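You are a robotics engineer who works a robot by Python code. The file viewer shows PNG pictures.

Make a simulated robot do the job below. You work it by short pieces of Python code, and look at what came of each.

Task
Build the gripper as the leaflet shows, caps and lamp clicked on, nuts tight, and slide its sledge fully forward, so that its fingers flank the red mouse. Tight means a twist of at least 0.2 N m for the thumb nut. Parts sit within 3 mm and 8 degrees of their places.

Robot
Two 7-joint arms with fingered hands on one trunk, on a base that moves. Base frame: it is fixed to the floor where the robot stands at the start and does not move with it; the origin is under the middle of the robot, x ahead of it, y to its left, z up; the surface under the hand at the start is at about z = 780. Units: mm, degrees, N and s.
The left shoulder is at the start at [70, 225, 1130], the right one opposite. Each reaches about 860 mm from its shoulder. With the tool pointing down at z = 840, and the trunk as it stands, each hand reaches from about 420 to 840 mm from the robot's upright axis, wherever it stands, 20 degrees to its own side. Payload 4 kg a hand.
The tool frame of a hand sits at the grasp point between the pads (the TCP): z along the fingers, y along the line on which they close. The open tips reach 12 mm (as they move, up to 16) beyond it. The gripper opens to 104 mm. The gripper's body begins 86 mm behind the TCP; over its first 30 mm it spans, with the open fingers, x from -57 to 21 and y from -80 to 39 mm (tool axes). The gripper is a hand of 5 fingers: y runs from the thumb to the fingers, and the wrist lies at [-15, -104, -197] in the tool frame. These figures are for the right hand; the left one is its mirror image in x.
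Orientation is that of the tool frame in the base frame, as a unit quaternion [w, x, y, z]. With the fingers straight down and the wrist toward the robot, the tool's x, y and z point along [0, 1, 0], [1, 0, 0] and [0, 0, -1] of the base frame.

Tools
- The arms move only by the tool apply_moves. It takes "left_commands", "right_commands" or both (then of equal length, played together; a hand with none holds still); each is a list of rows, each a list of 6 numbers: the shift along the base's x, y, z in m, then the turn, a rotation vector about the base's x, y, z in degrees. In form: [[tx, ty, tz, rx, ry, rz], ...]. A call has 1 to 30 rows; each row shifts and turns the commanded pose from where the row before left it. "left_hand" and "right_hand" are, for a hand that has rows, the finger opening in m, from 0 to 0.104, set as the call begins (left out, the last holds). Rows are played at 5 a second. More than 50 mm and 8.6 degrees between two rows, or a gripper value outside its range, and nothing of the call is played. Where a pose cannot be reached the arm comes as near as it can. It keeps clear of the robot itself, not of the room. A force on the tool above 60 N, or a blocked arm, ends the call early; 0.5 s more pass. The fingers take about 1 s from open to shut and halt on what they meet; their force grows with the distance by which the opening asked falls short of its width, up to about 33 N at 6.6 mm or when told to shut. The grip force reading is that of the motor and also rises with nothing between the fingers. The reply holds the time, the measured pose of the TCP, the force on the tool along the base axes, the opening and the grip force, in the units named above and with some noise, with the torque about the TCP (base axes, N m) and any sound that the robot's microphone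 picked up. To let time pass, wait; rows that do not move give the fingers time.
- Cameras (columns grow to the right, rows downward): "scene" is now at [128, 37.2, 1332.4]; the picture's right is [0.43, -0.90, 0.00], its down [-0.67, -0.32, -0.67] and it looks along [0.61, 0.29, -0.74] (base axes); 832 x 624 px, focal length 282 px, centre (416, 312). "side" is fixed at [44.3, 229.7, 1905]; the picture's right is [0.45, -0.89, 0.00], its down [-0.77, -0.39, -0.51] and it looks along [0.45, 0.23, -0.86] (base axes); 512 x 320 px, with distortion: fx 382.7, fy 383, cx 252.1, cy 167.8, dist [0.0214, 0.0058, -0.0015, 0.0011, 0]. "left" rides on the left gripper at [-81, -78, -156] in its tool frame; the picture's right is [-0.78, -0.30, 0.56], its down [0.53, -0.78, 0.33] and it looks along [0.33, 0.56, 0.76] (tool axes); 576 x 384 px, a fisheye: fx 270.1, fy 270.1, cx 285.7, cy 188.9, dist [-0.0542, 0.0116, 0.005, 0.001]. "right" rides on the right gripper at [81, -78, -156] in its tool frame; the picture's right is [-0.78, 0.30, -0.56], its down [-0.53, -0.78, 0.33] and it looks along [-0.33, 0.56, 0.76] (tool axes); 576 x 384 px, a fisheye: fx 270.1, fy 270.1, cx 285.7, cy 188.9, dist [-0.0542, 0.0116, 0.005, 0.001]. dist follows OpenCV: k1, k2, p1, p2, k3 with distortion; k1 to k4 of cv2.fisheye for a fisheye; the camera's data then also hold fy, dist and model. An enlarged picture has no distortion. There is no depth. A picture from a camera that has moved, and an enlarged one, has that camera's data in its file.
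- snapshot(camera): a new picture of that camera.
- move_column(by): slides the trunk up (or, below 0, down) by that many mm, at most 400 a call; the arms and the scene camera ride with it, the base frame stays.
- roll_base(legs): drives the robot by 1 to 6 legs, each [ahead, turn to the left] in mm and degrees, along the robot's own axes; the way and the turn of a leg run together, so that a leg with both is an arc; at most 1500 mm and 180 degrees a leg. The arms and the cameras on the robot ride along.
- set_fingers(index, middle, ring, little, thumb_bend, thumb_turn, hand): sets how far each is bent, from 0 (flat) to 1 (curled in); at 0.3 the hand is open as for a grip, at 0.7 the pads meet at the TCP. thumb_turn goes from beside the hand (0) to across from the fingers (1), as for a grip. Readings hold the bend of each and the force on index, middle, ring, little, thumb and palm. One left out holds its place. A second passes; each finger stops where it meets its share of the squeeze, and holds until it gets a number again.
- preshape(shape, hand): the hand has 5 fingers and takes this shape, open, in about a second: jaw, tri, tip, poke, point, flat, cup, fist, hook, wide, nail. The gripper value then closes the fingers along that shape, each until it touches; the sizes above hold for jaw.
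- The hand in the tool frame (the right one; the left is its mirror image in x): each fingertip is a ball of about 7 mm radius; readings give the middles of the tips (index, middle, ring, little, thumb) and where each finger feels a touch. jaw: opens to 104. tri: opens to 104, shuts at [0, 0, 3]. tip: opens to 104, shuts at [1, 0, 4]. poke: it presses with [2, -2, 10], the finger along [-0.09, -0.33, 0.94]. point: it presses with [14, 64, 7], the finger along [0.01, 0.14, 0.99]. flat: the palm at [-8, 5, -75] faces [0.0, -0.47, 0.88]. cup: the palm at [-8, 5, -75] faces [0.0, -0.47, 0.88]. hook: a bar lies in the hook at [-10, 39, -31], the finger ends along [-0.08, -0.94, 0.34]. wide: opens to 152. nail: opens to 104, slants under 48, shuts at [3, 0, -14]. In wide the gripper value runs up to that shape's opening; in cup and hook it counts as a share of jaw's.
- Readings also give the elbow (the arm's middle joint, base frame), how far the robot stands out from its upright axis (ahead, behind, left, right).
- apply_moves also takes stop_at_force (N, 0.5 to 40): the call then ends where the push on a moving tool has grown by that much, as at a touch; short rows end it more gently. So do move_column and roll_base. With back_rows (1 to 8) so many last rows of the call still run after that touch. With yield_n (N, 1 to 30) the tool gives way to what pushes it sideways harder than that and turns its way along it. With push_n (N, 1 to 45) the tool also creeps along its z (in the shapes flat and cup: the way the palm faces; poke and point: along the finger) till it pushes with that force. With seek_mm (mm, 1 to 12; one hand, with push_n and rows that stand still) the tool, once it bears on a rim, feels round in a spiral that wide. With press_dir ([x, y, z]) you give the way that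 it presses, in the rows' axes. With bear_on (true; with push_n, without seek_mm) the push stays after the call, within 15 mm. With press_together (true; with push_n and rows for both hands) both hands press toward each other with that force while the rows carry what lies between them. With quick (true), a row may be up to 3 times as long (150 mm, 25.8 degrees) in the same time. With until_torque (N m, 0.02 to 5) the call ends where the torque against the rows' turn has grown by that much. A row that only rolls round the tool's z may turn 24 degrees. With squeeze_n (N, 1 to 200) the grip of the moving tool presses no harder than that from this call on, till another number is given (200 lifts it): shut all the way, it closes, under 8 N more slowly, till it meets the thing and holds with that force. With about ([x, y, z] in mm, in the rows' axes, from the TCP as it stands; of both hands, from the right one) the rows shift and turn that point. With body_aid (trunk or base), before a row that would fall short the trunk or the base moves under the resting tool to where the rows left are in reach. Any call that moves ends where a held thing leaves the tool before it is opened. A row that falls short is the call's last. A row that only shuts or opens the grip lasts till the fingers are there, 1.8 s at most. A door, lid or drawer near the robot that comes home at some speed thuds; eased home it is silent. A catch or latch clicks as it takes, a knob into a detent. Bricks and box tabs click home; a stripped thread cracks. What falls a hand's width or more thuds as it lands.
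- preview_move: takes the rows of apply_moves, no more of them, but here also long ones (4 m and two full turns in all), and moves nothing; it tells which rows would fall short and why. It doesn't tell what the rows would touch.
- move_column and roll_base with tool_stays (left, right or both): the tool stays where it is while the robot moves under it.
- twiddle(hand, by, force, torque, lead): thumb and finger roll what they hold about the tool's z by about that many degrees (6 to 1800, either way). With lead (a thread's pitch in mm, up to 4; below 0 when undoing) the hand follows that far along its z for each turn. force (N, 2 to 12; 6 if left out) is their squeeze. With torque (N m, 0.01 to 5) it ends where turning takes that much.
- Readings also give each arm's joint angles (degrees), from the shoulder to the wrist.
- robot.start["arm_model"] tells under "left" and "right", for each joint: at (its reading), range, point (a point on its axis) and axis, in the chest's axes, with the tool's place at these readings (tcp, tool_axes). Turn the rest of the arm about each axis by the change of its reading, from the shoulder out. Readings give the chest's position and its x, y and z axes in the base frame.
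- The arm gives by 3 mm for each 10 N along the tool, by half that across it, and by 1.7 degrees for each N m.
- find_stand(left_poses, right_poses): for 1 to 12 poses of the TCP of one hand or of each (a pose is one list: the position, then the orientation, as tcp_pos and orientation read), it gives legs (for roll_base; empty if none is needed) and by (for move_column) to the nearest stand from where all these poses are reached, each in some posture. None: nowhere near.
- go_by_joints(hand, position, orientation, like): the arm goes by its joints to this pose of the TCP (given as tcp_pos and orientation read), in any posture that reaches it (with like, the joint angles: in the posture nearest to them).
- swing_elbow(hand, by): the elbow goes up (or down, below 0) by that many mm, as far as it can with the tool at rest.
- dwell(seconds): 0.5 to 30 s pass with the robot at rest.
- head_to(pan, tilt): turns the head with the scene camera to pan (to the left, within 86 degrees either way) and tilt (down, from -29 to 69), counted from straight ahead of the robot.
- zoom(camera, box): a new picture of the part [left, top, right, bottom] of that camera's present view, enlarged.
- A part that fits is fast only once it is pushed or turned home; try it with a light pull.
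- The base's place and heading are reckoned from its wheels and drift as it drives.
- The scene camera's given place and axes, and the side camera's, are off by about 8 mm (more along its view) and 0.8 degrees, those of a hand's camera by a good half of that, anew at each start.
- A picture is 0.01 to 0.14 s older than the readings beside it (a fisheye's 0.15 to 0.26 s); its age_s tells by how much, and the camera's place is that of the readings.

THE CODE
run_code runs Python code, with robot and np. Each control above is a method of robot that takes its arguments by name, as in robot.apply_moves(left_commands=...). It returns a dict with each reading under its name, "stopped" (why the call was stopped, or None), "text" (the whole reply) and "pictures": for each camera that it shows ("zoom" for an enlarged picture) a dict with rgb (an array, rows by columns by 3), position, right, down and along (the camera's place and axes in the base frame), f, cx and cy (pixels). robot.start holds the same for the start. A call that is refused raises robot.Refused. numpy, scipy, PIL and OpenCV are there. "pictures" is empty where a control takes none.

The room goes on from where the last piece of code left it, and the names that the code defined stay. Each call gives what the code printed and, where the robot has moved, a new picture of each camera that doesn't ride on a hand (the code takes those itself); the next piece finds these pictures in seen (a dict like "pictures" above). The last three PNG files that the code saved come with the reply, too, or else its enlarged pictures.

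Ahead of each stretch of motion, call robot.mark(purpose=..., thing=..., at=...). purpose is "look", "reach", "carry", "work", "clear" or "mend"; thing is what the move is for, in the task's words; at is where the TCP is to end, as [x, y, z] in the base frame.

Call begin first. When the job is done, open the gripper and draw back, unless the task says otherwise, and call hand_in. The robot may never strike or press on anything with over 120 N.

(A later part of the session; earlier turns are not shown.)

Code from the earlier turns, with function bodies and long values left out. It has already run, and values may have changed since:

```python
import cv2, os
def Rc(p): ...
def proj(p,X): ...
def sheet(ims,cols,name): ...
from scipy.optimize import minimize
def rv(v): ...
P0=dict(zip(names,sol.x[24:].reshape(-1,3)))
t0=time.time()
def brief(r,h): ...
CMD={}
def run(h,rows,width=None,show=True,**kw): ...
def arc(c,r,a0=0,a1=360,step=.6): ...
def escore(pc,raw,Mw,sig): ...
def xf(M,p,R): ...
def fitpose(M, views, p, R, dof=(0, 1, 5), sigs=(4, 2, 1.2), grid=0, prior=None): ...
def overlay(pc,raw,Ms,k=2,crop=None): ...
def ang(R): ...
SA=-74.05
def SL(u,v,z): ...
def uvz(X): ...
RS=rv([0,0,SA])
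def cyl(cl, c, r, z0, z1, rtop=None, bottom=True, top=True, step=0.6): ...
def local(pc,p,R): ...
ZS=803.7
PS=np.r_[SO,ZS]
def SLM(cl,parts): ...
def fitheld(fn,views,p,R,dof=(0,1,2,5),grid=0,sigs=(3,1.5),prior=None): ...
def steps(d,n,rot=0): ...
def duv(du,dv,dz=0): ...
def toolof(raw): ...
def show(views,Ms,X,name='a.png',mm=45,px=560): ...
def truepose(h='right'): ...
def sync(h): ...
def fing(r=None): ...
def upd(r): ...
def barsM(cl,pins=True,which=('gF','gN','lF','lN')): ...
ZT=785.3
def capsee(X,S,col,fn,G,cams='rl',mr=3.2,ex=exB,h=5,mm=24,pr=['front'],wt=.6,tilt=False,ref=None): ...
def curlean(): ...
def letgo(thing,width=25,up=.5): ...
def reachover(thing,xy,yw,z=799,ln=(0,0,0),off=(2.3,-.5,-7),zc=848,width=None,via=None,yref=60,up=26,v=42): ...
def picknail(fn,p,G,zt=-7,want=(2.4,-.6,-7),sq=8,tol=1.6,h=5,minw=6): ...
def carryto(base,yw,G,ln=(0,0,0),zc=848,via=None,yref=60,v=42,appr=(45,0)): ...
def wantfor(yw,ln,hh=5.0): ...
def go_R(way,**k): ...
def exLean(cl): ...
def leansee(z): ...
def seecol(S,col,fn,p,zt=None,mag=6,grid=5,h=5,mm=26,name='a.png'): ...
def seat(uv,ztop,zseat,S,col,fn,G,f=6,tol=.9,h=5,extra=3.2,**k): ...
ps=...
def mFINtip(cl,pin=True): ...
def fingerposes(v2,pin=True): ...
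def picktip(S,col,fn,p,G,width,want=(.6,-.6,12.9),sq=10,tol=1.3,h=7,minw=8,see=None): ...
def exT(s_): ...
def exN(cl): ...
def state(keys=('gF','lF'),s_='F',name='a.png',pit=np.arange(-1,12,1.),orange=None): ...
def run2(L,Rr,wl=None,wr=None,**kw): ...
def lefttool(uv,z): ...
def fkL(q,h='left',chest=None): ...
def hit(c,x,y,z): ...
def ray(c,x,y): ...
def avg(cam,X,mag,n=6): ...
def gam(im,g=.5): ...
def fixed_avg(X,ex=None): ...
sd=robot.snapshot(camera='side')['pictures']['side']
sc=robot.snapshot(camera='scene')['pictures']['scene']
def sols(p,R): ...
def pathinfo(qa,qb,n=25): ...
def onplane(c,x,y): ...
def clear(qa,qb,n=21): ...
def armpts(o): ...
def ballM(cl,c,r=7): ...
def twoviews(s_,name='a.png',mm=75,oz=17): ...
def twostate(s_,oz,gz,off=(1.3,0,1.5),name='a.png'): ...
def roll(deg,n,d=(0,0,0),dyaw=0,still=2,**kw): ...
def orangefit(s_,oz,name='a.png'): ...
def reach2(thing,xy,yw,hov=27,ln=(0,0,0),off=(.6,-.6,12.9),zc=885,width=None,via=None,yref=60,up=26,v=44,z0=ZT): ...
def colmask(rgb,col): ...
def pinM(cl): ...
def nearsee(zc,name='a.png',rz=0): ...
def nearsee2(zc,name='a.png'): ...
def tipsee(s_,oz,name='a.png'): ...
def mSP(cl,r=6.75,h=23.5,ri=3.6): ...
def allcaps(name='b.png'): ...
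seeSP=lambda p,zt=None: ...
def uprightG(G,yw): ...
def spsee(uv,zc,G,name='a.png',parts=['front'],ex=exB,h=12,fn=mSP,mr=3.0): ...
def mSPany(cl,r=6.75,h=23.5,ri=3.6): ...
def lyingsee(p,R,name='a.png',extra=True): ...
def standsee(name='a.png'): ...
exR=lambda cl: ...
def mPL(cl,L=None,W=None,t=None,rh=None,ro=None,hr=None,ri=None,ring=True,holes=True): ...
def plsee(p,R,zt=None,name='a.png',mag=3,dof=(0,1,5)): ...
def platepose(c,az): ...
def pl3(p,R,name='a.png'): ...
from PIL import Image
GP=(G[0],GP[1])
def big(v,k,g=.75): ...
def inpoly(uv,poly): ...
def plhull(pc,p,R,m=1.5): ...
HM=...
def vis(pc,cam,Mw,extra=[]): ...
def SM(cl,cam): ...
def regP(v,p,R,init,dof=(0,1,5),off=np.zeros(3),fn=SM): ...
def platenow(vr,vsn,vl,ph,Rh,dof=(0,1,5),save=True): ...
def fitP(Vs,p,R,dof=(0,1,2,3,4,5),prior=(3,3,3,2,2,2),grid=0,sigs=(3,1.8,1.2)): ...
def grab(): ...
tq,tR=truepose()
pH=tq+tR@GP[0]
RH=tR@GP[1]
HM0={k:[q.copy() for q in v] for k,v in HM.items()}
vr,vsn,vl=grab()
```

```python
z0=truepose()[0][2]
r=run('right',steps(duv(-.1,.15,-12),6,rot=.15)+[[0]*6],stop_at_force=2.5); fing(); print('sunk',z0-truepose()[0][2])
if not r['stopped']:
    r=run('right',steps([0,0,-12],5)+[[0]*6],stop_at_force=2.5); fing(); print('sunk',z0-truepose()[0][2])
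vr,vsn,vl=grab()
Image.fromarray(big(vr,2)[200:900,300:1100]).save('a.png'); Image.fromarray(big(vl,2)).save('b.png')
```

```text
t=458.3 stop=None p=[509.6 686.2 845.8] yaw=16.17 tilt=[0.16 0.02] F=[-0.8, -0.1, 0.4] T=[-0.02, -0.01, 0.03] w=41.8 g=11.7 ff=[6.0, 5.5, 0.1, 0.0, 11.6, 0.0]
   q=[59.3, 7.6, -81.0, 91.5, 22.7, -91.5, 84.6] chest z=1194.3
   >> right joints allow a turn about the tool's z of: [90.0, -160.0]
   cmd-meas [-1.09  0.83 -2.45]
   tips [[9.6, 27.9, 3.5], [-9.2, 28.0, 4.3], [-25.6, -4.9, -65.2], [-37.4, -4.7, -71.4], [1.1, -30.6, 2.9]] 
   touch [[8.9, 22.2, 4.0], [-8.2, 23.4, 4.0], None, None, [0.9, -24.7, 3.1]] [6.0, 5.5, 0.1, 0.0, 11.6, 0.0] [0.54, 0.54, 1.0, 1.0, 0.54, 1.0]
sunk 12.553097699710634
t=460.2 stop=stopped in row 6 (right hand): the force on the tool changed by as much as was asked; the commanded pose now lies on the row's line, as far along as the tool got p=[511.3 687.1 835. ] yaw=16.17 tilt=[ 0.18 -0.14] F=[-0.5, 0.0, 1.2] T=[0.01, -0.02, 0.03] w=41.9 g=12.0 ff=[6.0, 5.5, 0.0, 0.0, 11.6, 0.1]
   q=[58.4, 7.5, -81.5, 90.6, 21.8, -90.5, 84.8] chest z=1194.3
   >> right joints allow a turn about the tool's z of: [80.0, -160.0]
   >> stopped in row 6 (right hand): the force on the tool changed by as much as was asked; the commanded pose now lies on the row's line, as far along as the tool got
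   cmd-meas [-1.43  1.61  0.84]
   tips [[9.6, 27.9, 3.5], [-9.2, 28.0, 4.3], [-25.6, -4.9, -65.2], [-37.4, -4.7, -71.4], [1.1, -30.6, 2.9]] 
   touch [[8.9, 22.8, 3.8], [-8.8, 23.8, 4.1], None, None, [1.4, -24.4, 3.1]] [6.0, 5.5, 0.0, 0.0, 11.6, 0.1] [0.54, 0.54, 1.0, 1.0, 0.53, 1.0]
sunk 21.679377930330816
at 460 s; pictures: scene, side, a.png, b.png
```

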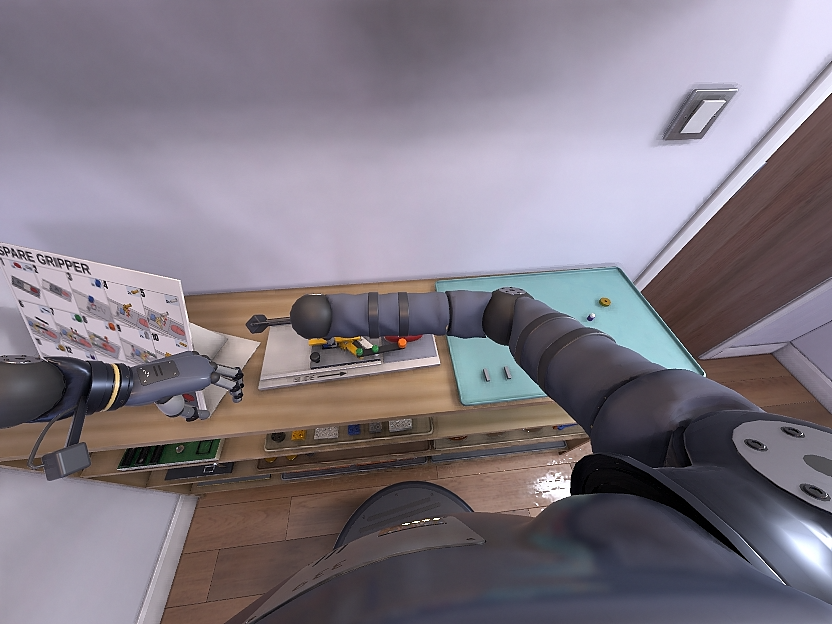

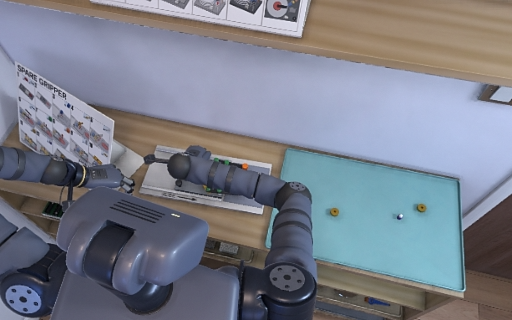

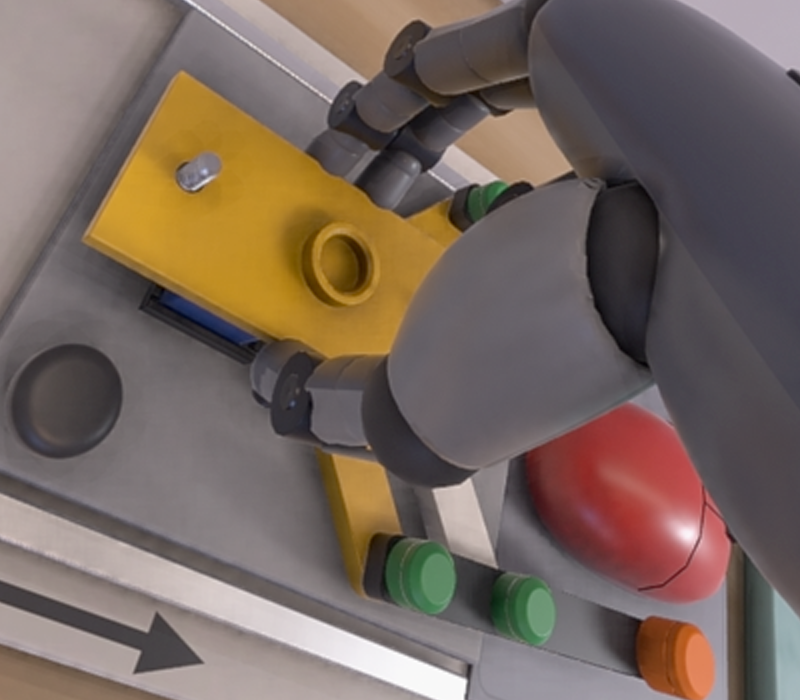

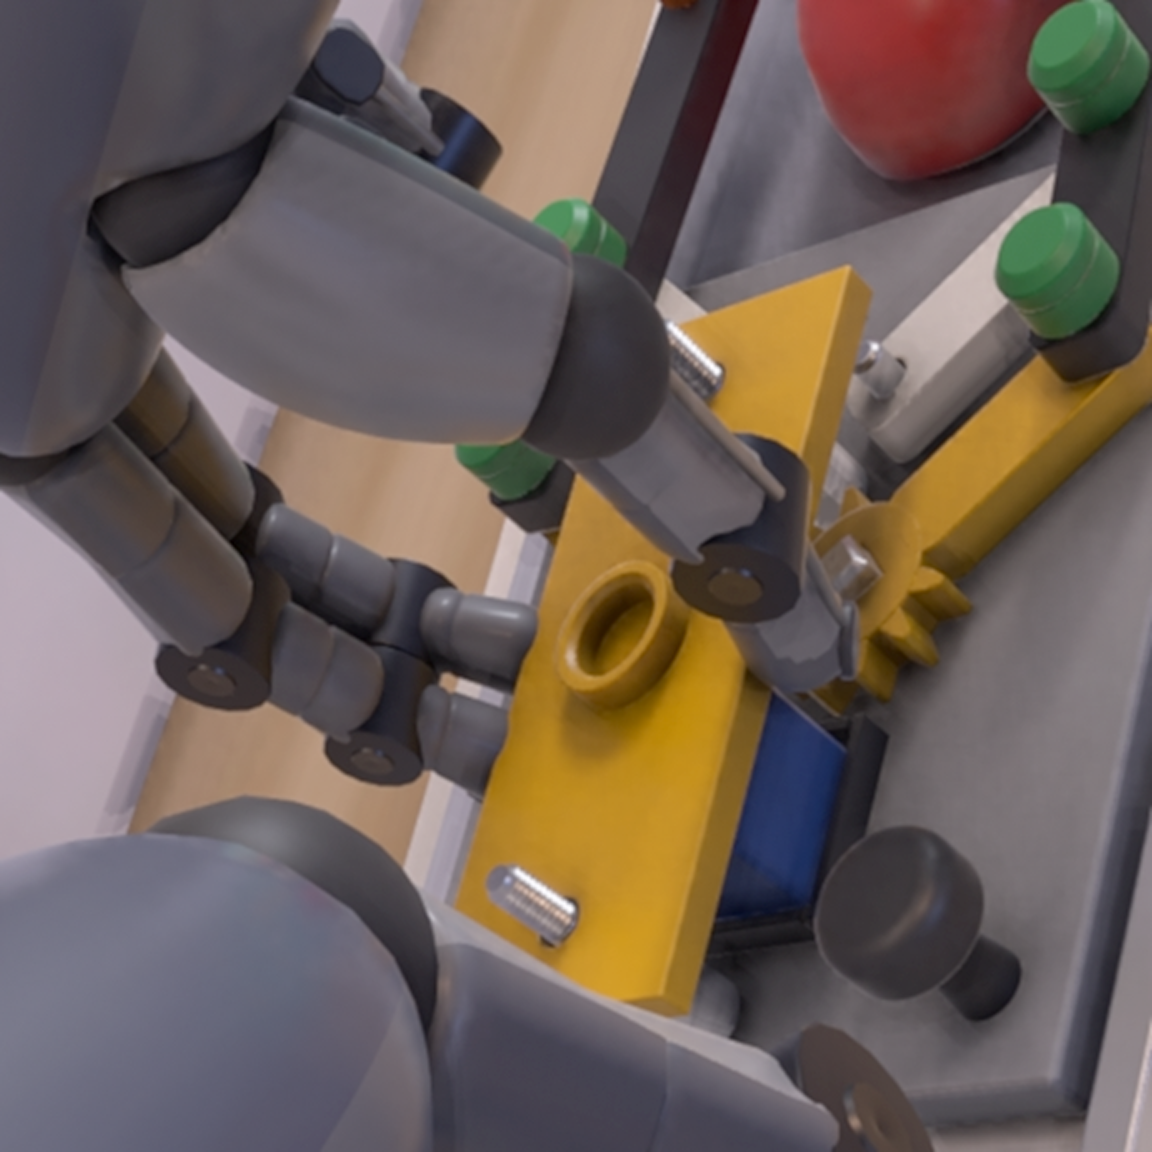

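```python
z=robot.zoom(camera='scene',box=[0,240,220,405])['pictures']['zoom']['rgb']; Image.fromarray(cv2.resize(z,None,fx=1.6,fy=1.6,interpolation=cv2.INTER_CUBIC)).save('a.png')
N1=np.array([596,228.5,ZT+8]); N2=np.array([734.5,-10.5,ZT+8]); LP=np.array([674,42,ZT+10])
ims=[]
for cam in('scene','side'):
    for X in(N1,N2,LP):
        v=avg(cam,X,6,5); u=proj(v[0],X)[0].astype(int); h=60 if cam=='scene' else 40
        im=np.pad(gam(v[1]['rgb'],.7),((h,h),(h,h),(0,0)))[u[1]:u[1]+2*h,u[0]:u[0]+2*h]; ims.append(cv2.resize(im,(600,600),interpolation=cv2.INTER_CUBIC))
sheet(ims,3,'b.png')
import os; print([f for f in os.listdir('.') if f.endswith('.png')])
```

```text
['a.png', 'c.png', 'd.png', 'e.png', 'b.png']
at 460 s; pictures: a.png, b.png
```

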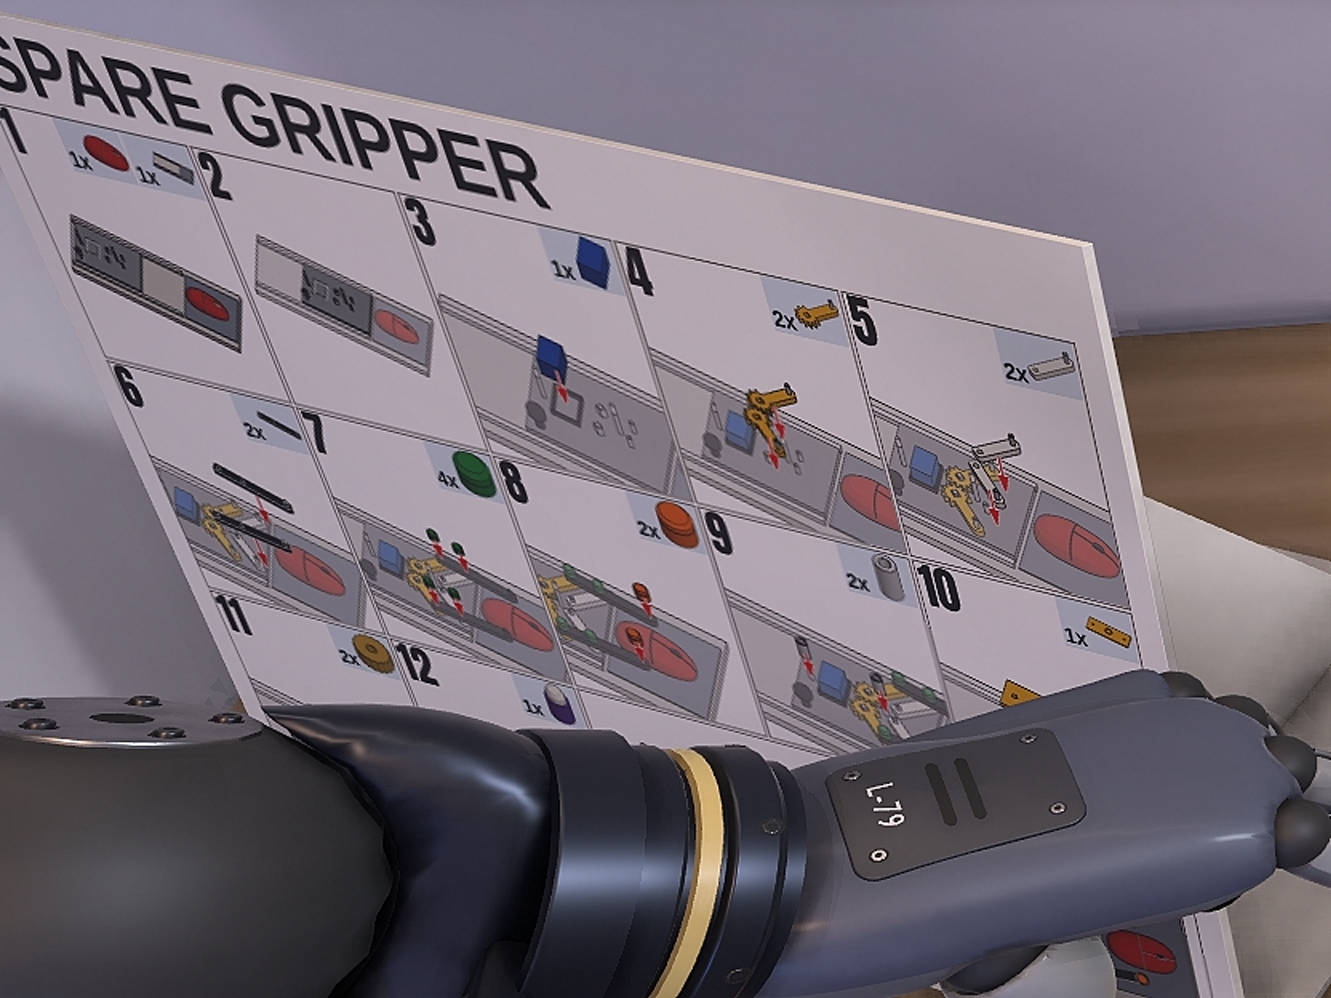

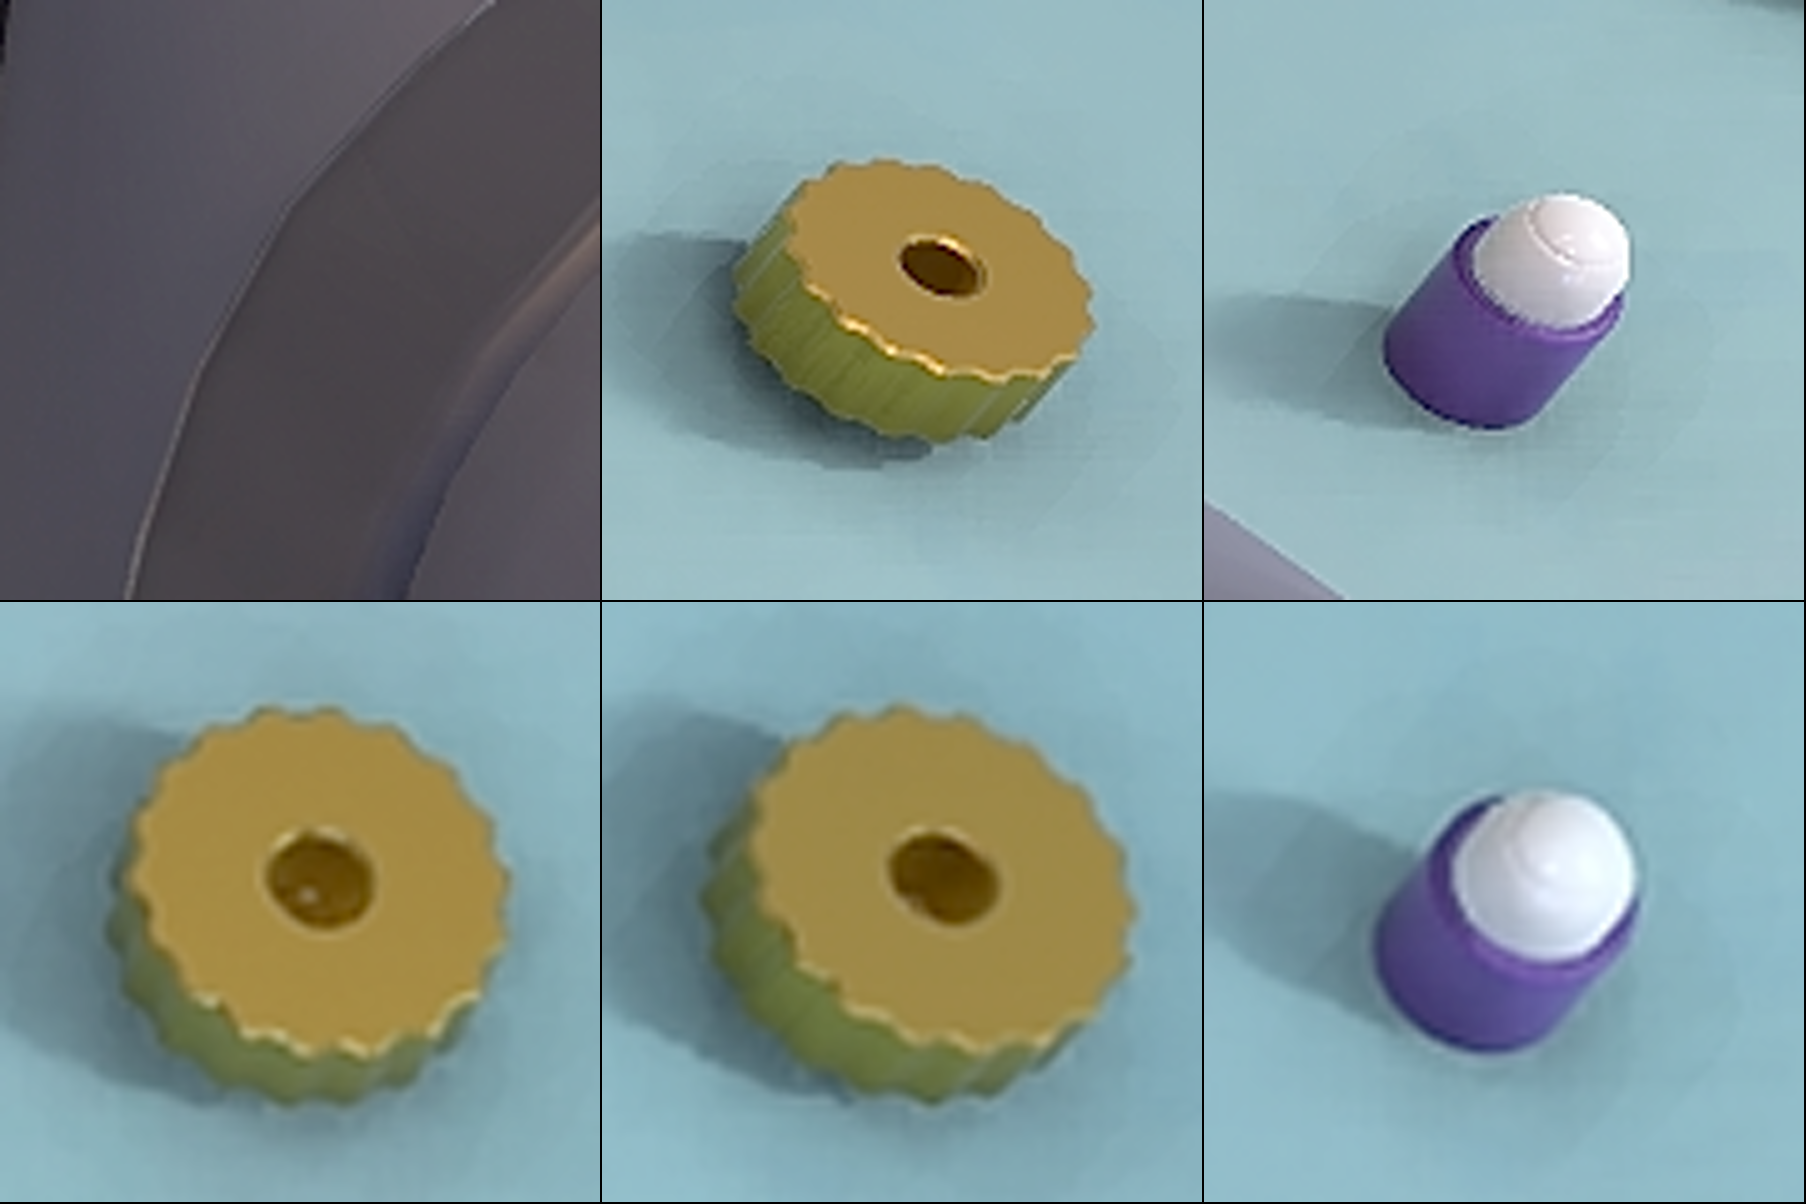

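```python
if letgo('yellow plate',width=62,up=.8):
    r=reach2('thumb nut',N1[:2]+[-1.5,2],62,hov=30,off=(.6,-.6,13.5),zc=885,up=32)
    r=upd(robot.preshape(shape='tip',hand='right')); brief(r,'right'); fing()
    a=avg('right',N1,5,3); s=avg('scene',SL(44,0,ZS+30),6,4); l=avg('left',SL(44,0,ZS+30),6,4)
    Image.fromarray(big(a,1.6)).save('a.png'); Image.fromarray(big(s,1.4)).save('b.png'); Image.fromarray(big(l,1.6)).save('c.png')
```

```text
opened 63.2 [0.1, 0.0, 0.0, 0.0, 0.0, 0.0] [0.8, 0.4, 0.0] []
rows 16 wall 153
t=464.9 stop=None p=[599.  228.5 827.3] yaw=61.87 tilt=[0.03 0.11] F=[0.1, -0.7, 0.3] T=[0.01, -0.01, 0.01] w=63.1 g=0.0 ff=[0.0, 0.0, 0.0, 0.1, 0.1, 0.0]
   q=[51.1, 86.9, -81.0, 104.7, 103.9, -28.5, -36.9] chest z=1194.7
   >> right joints allow a turn about the tool's z of: [0.0, -160.0]
   cmd-meas [-3.69  2.25  1.5 ]
t=465.8 stop=None p=[598.8 228.8 827.2] yaw=61.87 tilt=[0.03 0.11] F=[0.7, -0.2, 0.0] T=[-0.03, -0.01, 0.01] w=89.5 g=0.1 ff=[0.0, 0.1, 0.0, 0.0, 0.0, 0.0]
   q=[51.1, 86.8, -81.0, 104.8, 103.8, -28.5, -36.8] chest z=1194.7
   tips [[0.9, 57.8, 2.2], [-9.6, -3.0, -44.1], [-25.0, -6.8, -55.2], [-36.4, -7.2, -62.1], [0.1, -58.4, 1.7]] 
   touch None [0.0, 0.1, 0.0, 0.0, 0.0, 0.0] [0.31, 0.92, 0.95, 0.96, 0.35, 0.98]
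at 479 s; pictures: scene, side, a.png, b.png, c.png
```

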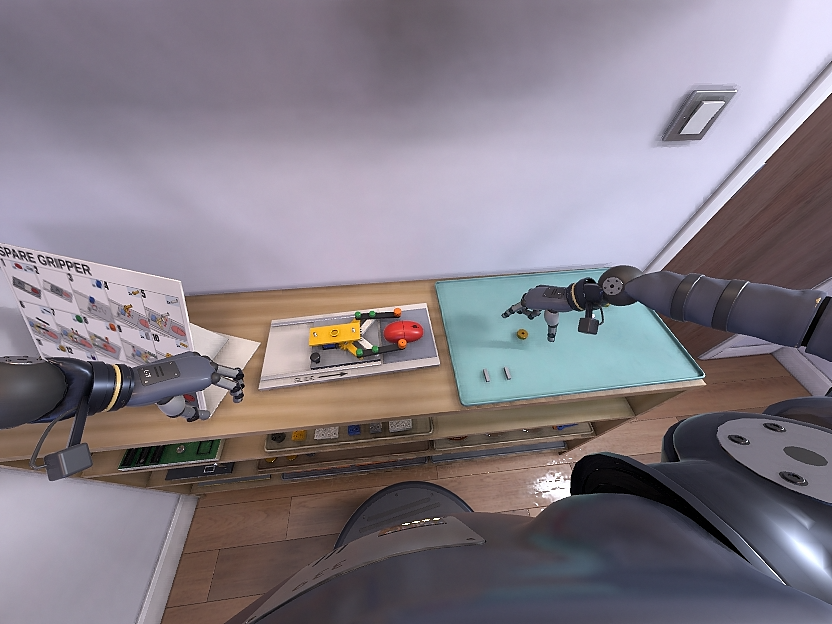

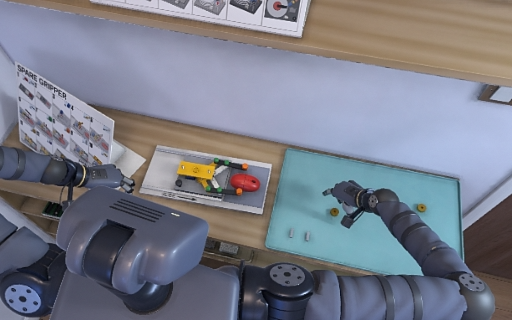

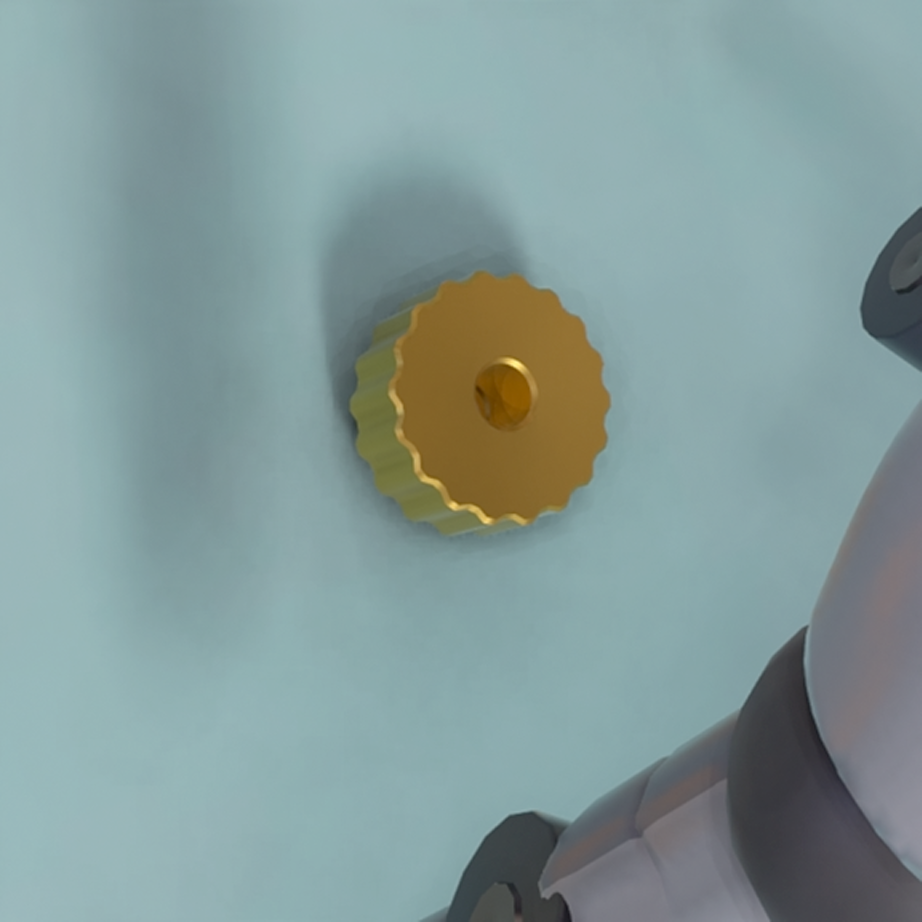

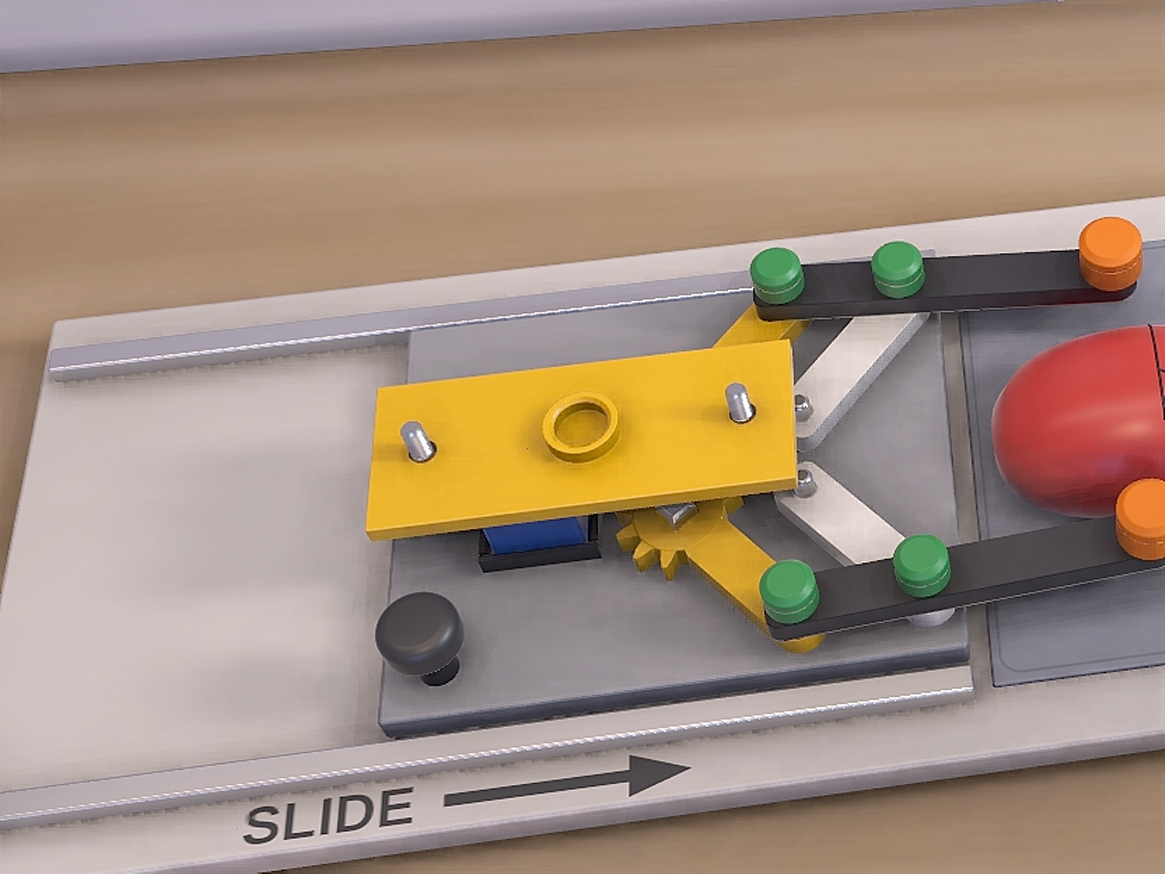

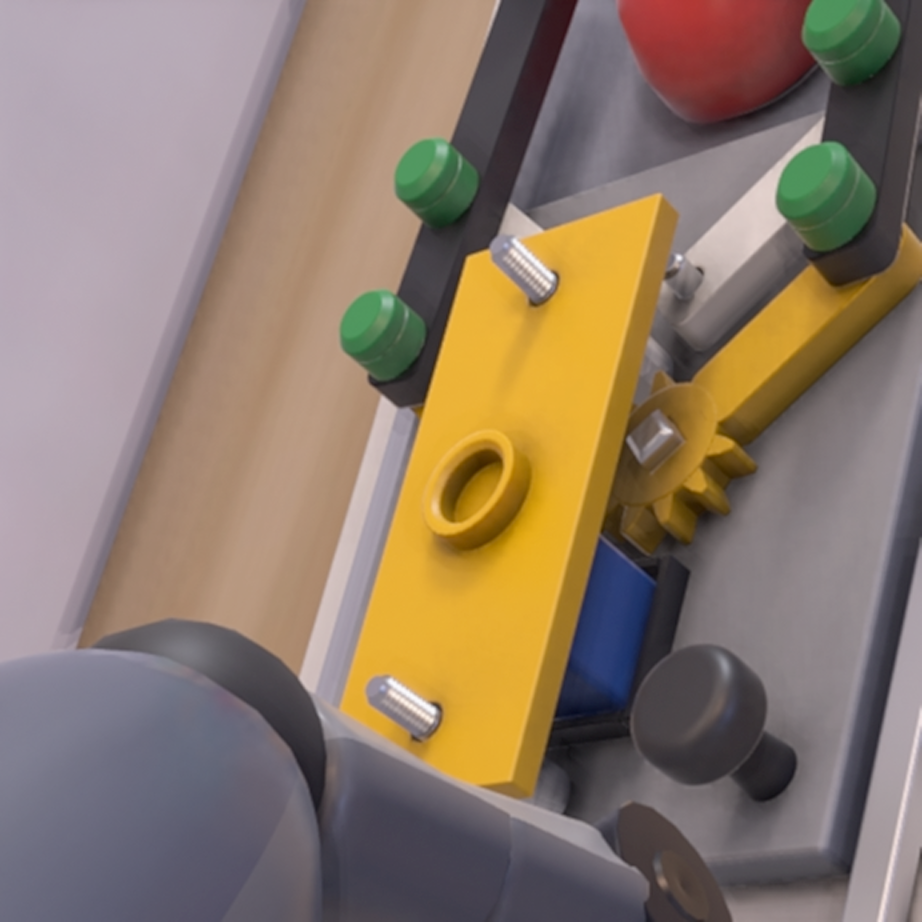

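```python
t0=robot.snapshot(camera='right')['time']; a=avg('right',N1,5,3); t1=robot.snapshot(camera='right')['time']; print('time',t0,t1, truepose()[0], CMD['right'][0])
ND=dict(r=12.9,h=12,rh=3.5,z0=0)
def mNUT(cl,r=None,h=None,rh=None,z0=None,hole=True):
    d=dict(ND); d.update({k:v for k,v in dict(r=r,h=h,rh=rh,z0=z0).items() if v is not None})
    o=[cyl(cl,(0,0),d['r'],d['z0'],d['h'],step=.7)]
    if hole: o+=[arc([0,0,d['h']],d['rh'],0,360,.4)]
    return np.vstack(o)
sc=avg('scene',N1,6,4); sd=avg('side',N1,6,4)
def fitdims(views,p,x0,names,fixz=True,sig=(2.5,1.5)):
    x=np.r_[np.tile(p[:2],len(views)),x0]
    for sg in sig:
        def f(x):
            kw=dict(zip(names,x[2*len(views):])); s=0
            for i,v in enumerate(views):
                P=np.r_[x[2*i:2*i+2],p[2]]; M=mNUT(local(v[0],P,np.eye(3)),**kw); s-=escore(v[0],v[1],xf(M,P,np.eye(3)),sg)
            return s
        x=minimize(f,x,method='Nelder-Mead',options=dict(initial_simplex=np.vstack([x,x+np.eye(len(x))*.5]),xatol=.02,fatol=1e-5,maxiter=1500)).x
    return x
P0=np.r_[N1[:2],ZT]; ps=[]
for v in(a,sc,sd):
    p,R,Ms=fitheld(mNUT,[v],P0,np.eye(3),dof=(0,1),grid=6,sigs=(3,2)); x=fitdims([v],p,[12.9,12,3.5],['r','h','rh']); print(v[1]['cam'],p,x); ps.append(x)
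show([a,sc,sd],[xf(mNUT(local(v[0],np.r_[x[:2],ZT],np.eye(3)),r=x[2],h=x[3],rh=x[4]),np.r_[x[:2],ZT],np.eye(3)) for v,x in zip((a,sc,sd),ps)],P0+[0,0,6],mm=24,px=640)
print(robot.snapshot(camera='right')['time'])
```

```text
Traceback (most recent call last):
  File "code281", line 1, in <module>
    t0=robot.snapshot(camera='right')['time']; a=avg('right',N1,5,3); t1=robot.snapshot(camera='right')['time']; print('time',t0,t1, truepose()[0], CMD['right'][0])
       ~~~~~~~~~~~~~~~~~~~~~~~~~~~~~~^^^^^^^^
KeyError: 'time'
at 481 s; pictures: none, as the robot has not moved
```

```python
r_=robot.snapshot(camera='right'); print(r_['text'][:600]); print(truepose()[0], CMD['right'][0])
s2=avg('scene',SL(44,0,ZS+30),6,2); l2=avg('left',SL(44,0,ZS+30),6,2)
d1=np.abs(cv2.GaussianBlur(s2[1]['rgb'].astype(float),(0,0),1)-cv2.GaussianBlur(s[1]['rgb'].astype(float),(0,0),1)).max(2); d2=np.abs(cv2.GaussianBlur(l2[1]['rgb'].astype(float),(0,0),1)-cv2.GaussianBlur(l[1]['rgb'].astype(float),(0,0),1)).max(2)
sheet([np.dstack([np.clip(d*5,0,255).astype(np.uint8)]*3) for d in(d1,d2)],2,'b.png')
ND=dict(r=12.9,h=12,rh=3.5,z0=0)
def mNUT(cl,r=None,h=None,rh=None,z0=None,hole=True):
    d=dict(ND); d.update({k:v for k,v in dict(r=r,h=h,rh=rh,z0=z0).items() if v is not None})
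    o=[cyl(cl,(0,0),d['r'],d['z0'],d['h'],step=.7)]
    if hole: o+=[arc([0,0,d['h']],d['rh'],0,360,.4)]
    return np.vstack(o)
sc=avg('scene',N1,6,2); sd=avg('side',N1,6,2)
def fitdims(views,p,x0,names,fixz=True,sig=(2.5,1.5)):
    x=np.r_[np.tile(p[:2],len(views)),x0]
    for sg in sig:
        def f(x):
            kw=dict(zip(names,x[2*len(views):])); s=0
            for i,v in enumerate(views):
                P=np.r_[x[2*i:2*i+2],p[2]]; M=mNUT(local(v[0],P,np.eye(3)),**kw); s-=escore(v[0],v[1],xf(M,P,np.eye(3)),sg)
            return s
        x=minimize(f,x,method='Nelder-Mead',options=dict(initial_simplex=np.vstack([x,x+np.eye(len(x))*.5]),xatol=.02,fatol=1e-5,maxiter=1500)).x
    return x
P0=np.r_[N1[:2],ZT]; ps=[]
for v in(a,sc,sd):
    p,R,Ms=fitheld(mNUT,[v],P0,np.eye(3),dof=(0,1),grid=6,sigs=(3,2)); x=fitdims([v],p,[12.9,12,3.5],['r','h','rh']); print(v[1]['cam'],p,x); ps.append(x)
show([a,sc,sd],[xf(mNUT(local(v[0],np.r_[x[:2],ZT],np.eye(3)),r=x[2],h=x[3],rh=x[4]),np.r_[x[:2],ZT],np.eye(3)) for v,x in zip((a,sc,sd),ps)],P0+[0,0,6],mm=24,px=640)
```

```text
taken
[597.42 228.88 826.9 ] [595.31 230.75 828.8 ]
right [596.41 230.53 785.3 ] [597.69 230.95  13.15   9.77   3.44]
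scene [596.91 228.04 785.3 ] [599.03 226.91  13.28   8.98   3.41]
side [596.61 228.48 785.3 ] [597.48 228.49  13.11   9.8    3.24]
at 493 s; pictures: b.png, a.png
```

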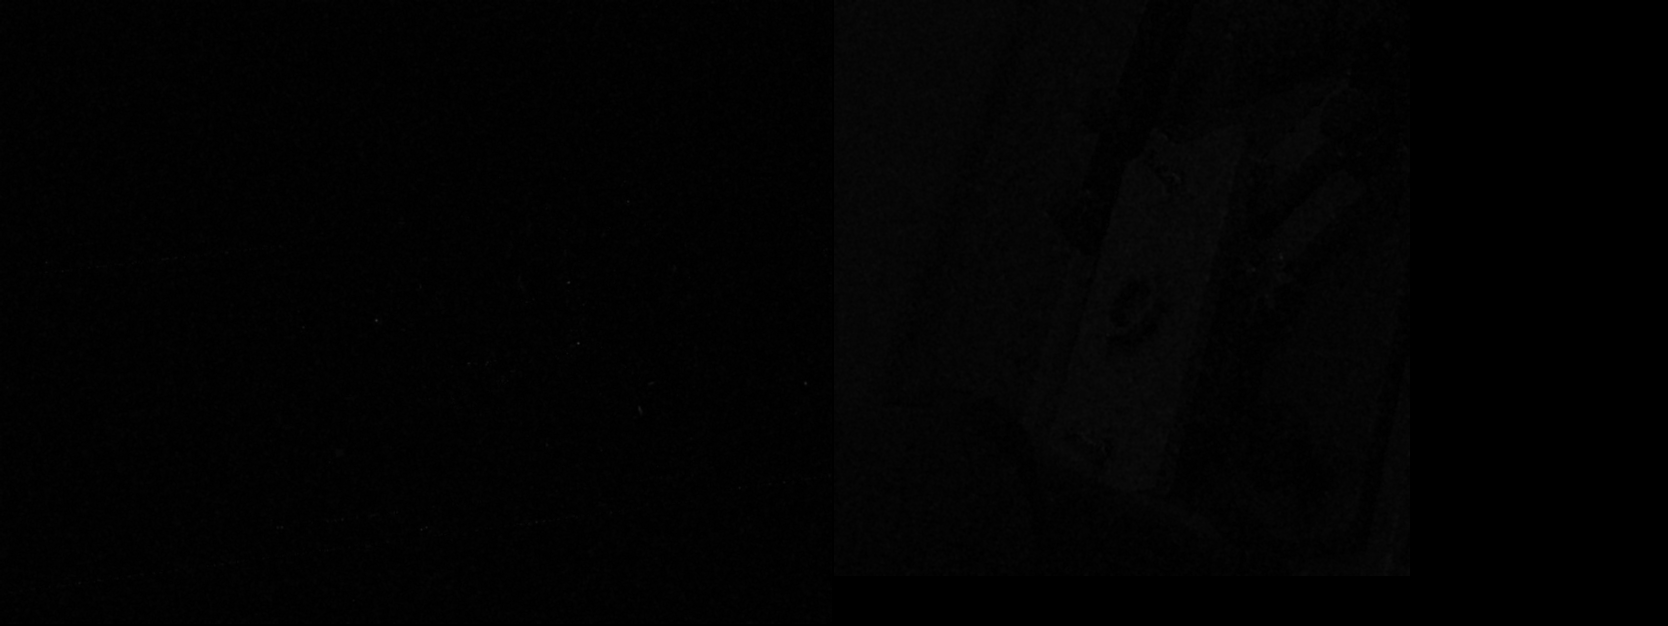

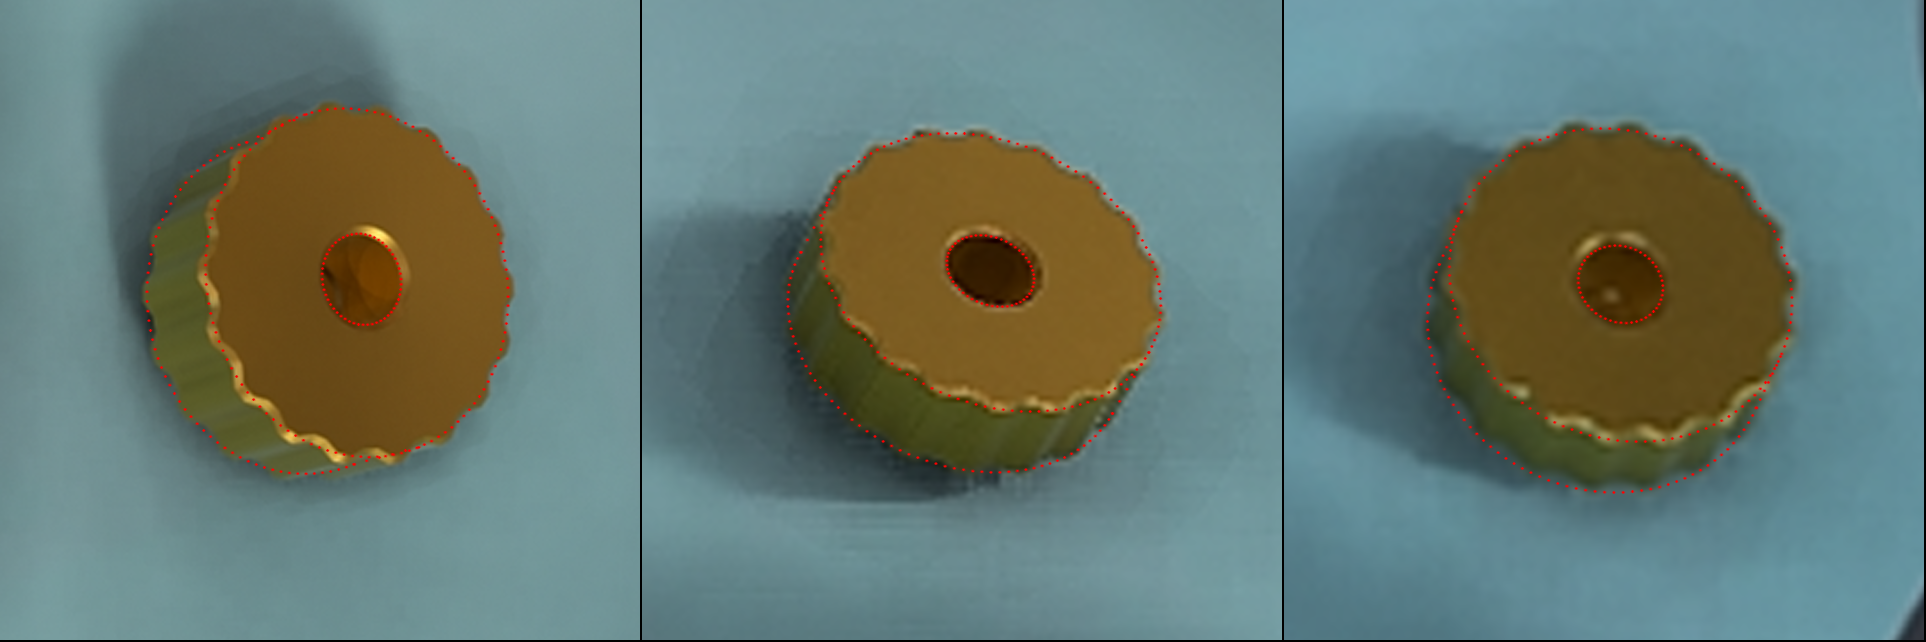

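```python
ND.update(r=12.95,h=13.5,z0=4.4,rh=3.4)
def seenut(p,zt=None,name='a.png',dof=(0,1),R=np.eye(3),grid=3):
    a=avg('right',np.array(p)+[0,0,9],5,2); tq,tR=toolof(a[1]); p=np.array(p,float)
    if zt is not None: p[2]=tq[2]-zt
    p,R,Ms=fitheld(mNUT,[a],p,R,dof=(0,1),grid=grid,sigs=(3,2)); p,R,Ms=fitheld(mNUT,[a],p,R,dof=dof,sigs=(2,1.4)); G=(tR.T@(p-tq),tR.T@R)
    print('nut',p,'in tool',G[0],'normal',R[:,2],'score',round(float(escore(a[0],a[1],Ms[0],1.5)),2)); show([a],Ms,p+[0,0,9],mm=36,px=700,name=name); return p,G
sync('right')
p,G=seenut([595.6,230.3,ZT])
robot.mark(purpose='reach',thing='thumb nut',at=[float(x) for x in p+[0,0,13.7]])
GN=picktip(None,None,None,p,G,40,want=(.6,-.6,13.6),sq=10,tol=1.0,minw=15,see=seenut)
if GN is not None: p,G=seenut(p,name='b.png')
```

```text
nut [595.5  230.27 785.3 ] in tool [ 2.32  0.34 41.61] normal [0. 0. 1.] score 1.34
shift [ -1.09   1.64 -28.01]
t=500.0 stop=None p=[595.1 230.4 799.9] yaw=61.87 tilt=[0.03 0.11] F=[-0.9, 0.1, -0.1] T=[0.03, 0.02, 0.02] w=37.8 g=0.1 ff=[0.0, 0.0, 0.0, 0.0, 0.0, 0.0]
   q=[48.5, 84.4, -82.3, 102.4, 104.0, -25.0, -38.6] chest z=1194.7
   >> right joints allow a turn about the tool's z of: [0.0, -160.0]
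   cmd-meas [ 1.22  0.14 -1.  ]
   tips [[0.6, 26.8, 4.0], [-8.1, -4.5, -47.4], [-24.6, -7.7, -55.8], [-36.4, -7.2, -62.1], [0.2, -27.8, 3.3]] 
   touch None [0.0, 0.0, 0.0, 0.0, 0.0, 0.0] [0.54, 0.93, 0.95, 0.96, 0.55, 1.0]
nut [594.26 231.18 785.3 ] in tool [-0.06 -0.58 13.29] normal [0. 0. 1.] score 1.29
t=502.2 stop=None p=[595.4 230.2 800.2] yaw=61.87 tilt=[0.03 0.11] F=[1.2, 0.2, -0.4] T=[-0.02, -0.02, 0.0] w=20.1 g=9.8 ff=[9.3, 0.0, 0.0, 0.0, 9.3, 0.0]
   q=[48.5, 84.4, -82.2, 102.4, 104.0, -25.1, -38.6] chest z=1194.7
   >> right joints allow a turn about the tool's z of: [0.0, -160.0]
   cmd-meas [ 1.37  0.11 -1.3 ]
   tips [[0.8, 16.8, 3.8], [-8.4, -2.5, -57.8], [-24.7, -5.5, -65.4], [-37.0, -6.2, -70.7], [0.1, -19.4, 3.4]] 
   touch [[0.8, 12.5, 3.6], None, None, None, [-0.2, -14.2, 2.8]] [9.3, 0.0, 0.0, 0.0, 9.3, 0.0] [0.61, 1.0, 1.0, 1.0, 0.62, 1.0]
nut [594.64 230.69 785.3 ] in tool [-0.24 -0.77 13.59] normal [0. 0. 1.] score 1.23
at 502 s; pictures: scene, side, a.png, b.png
```

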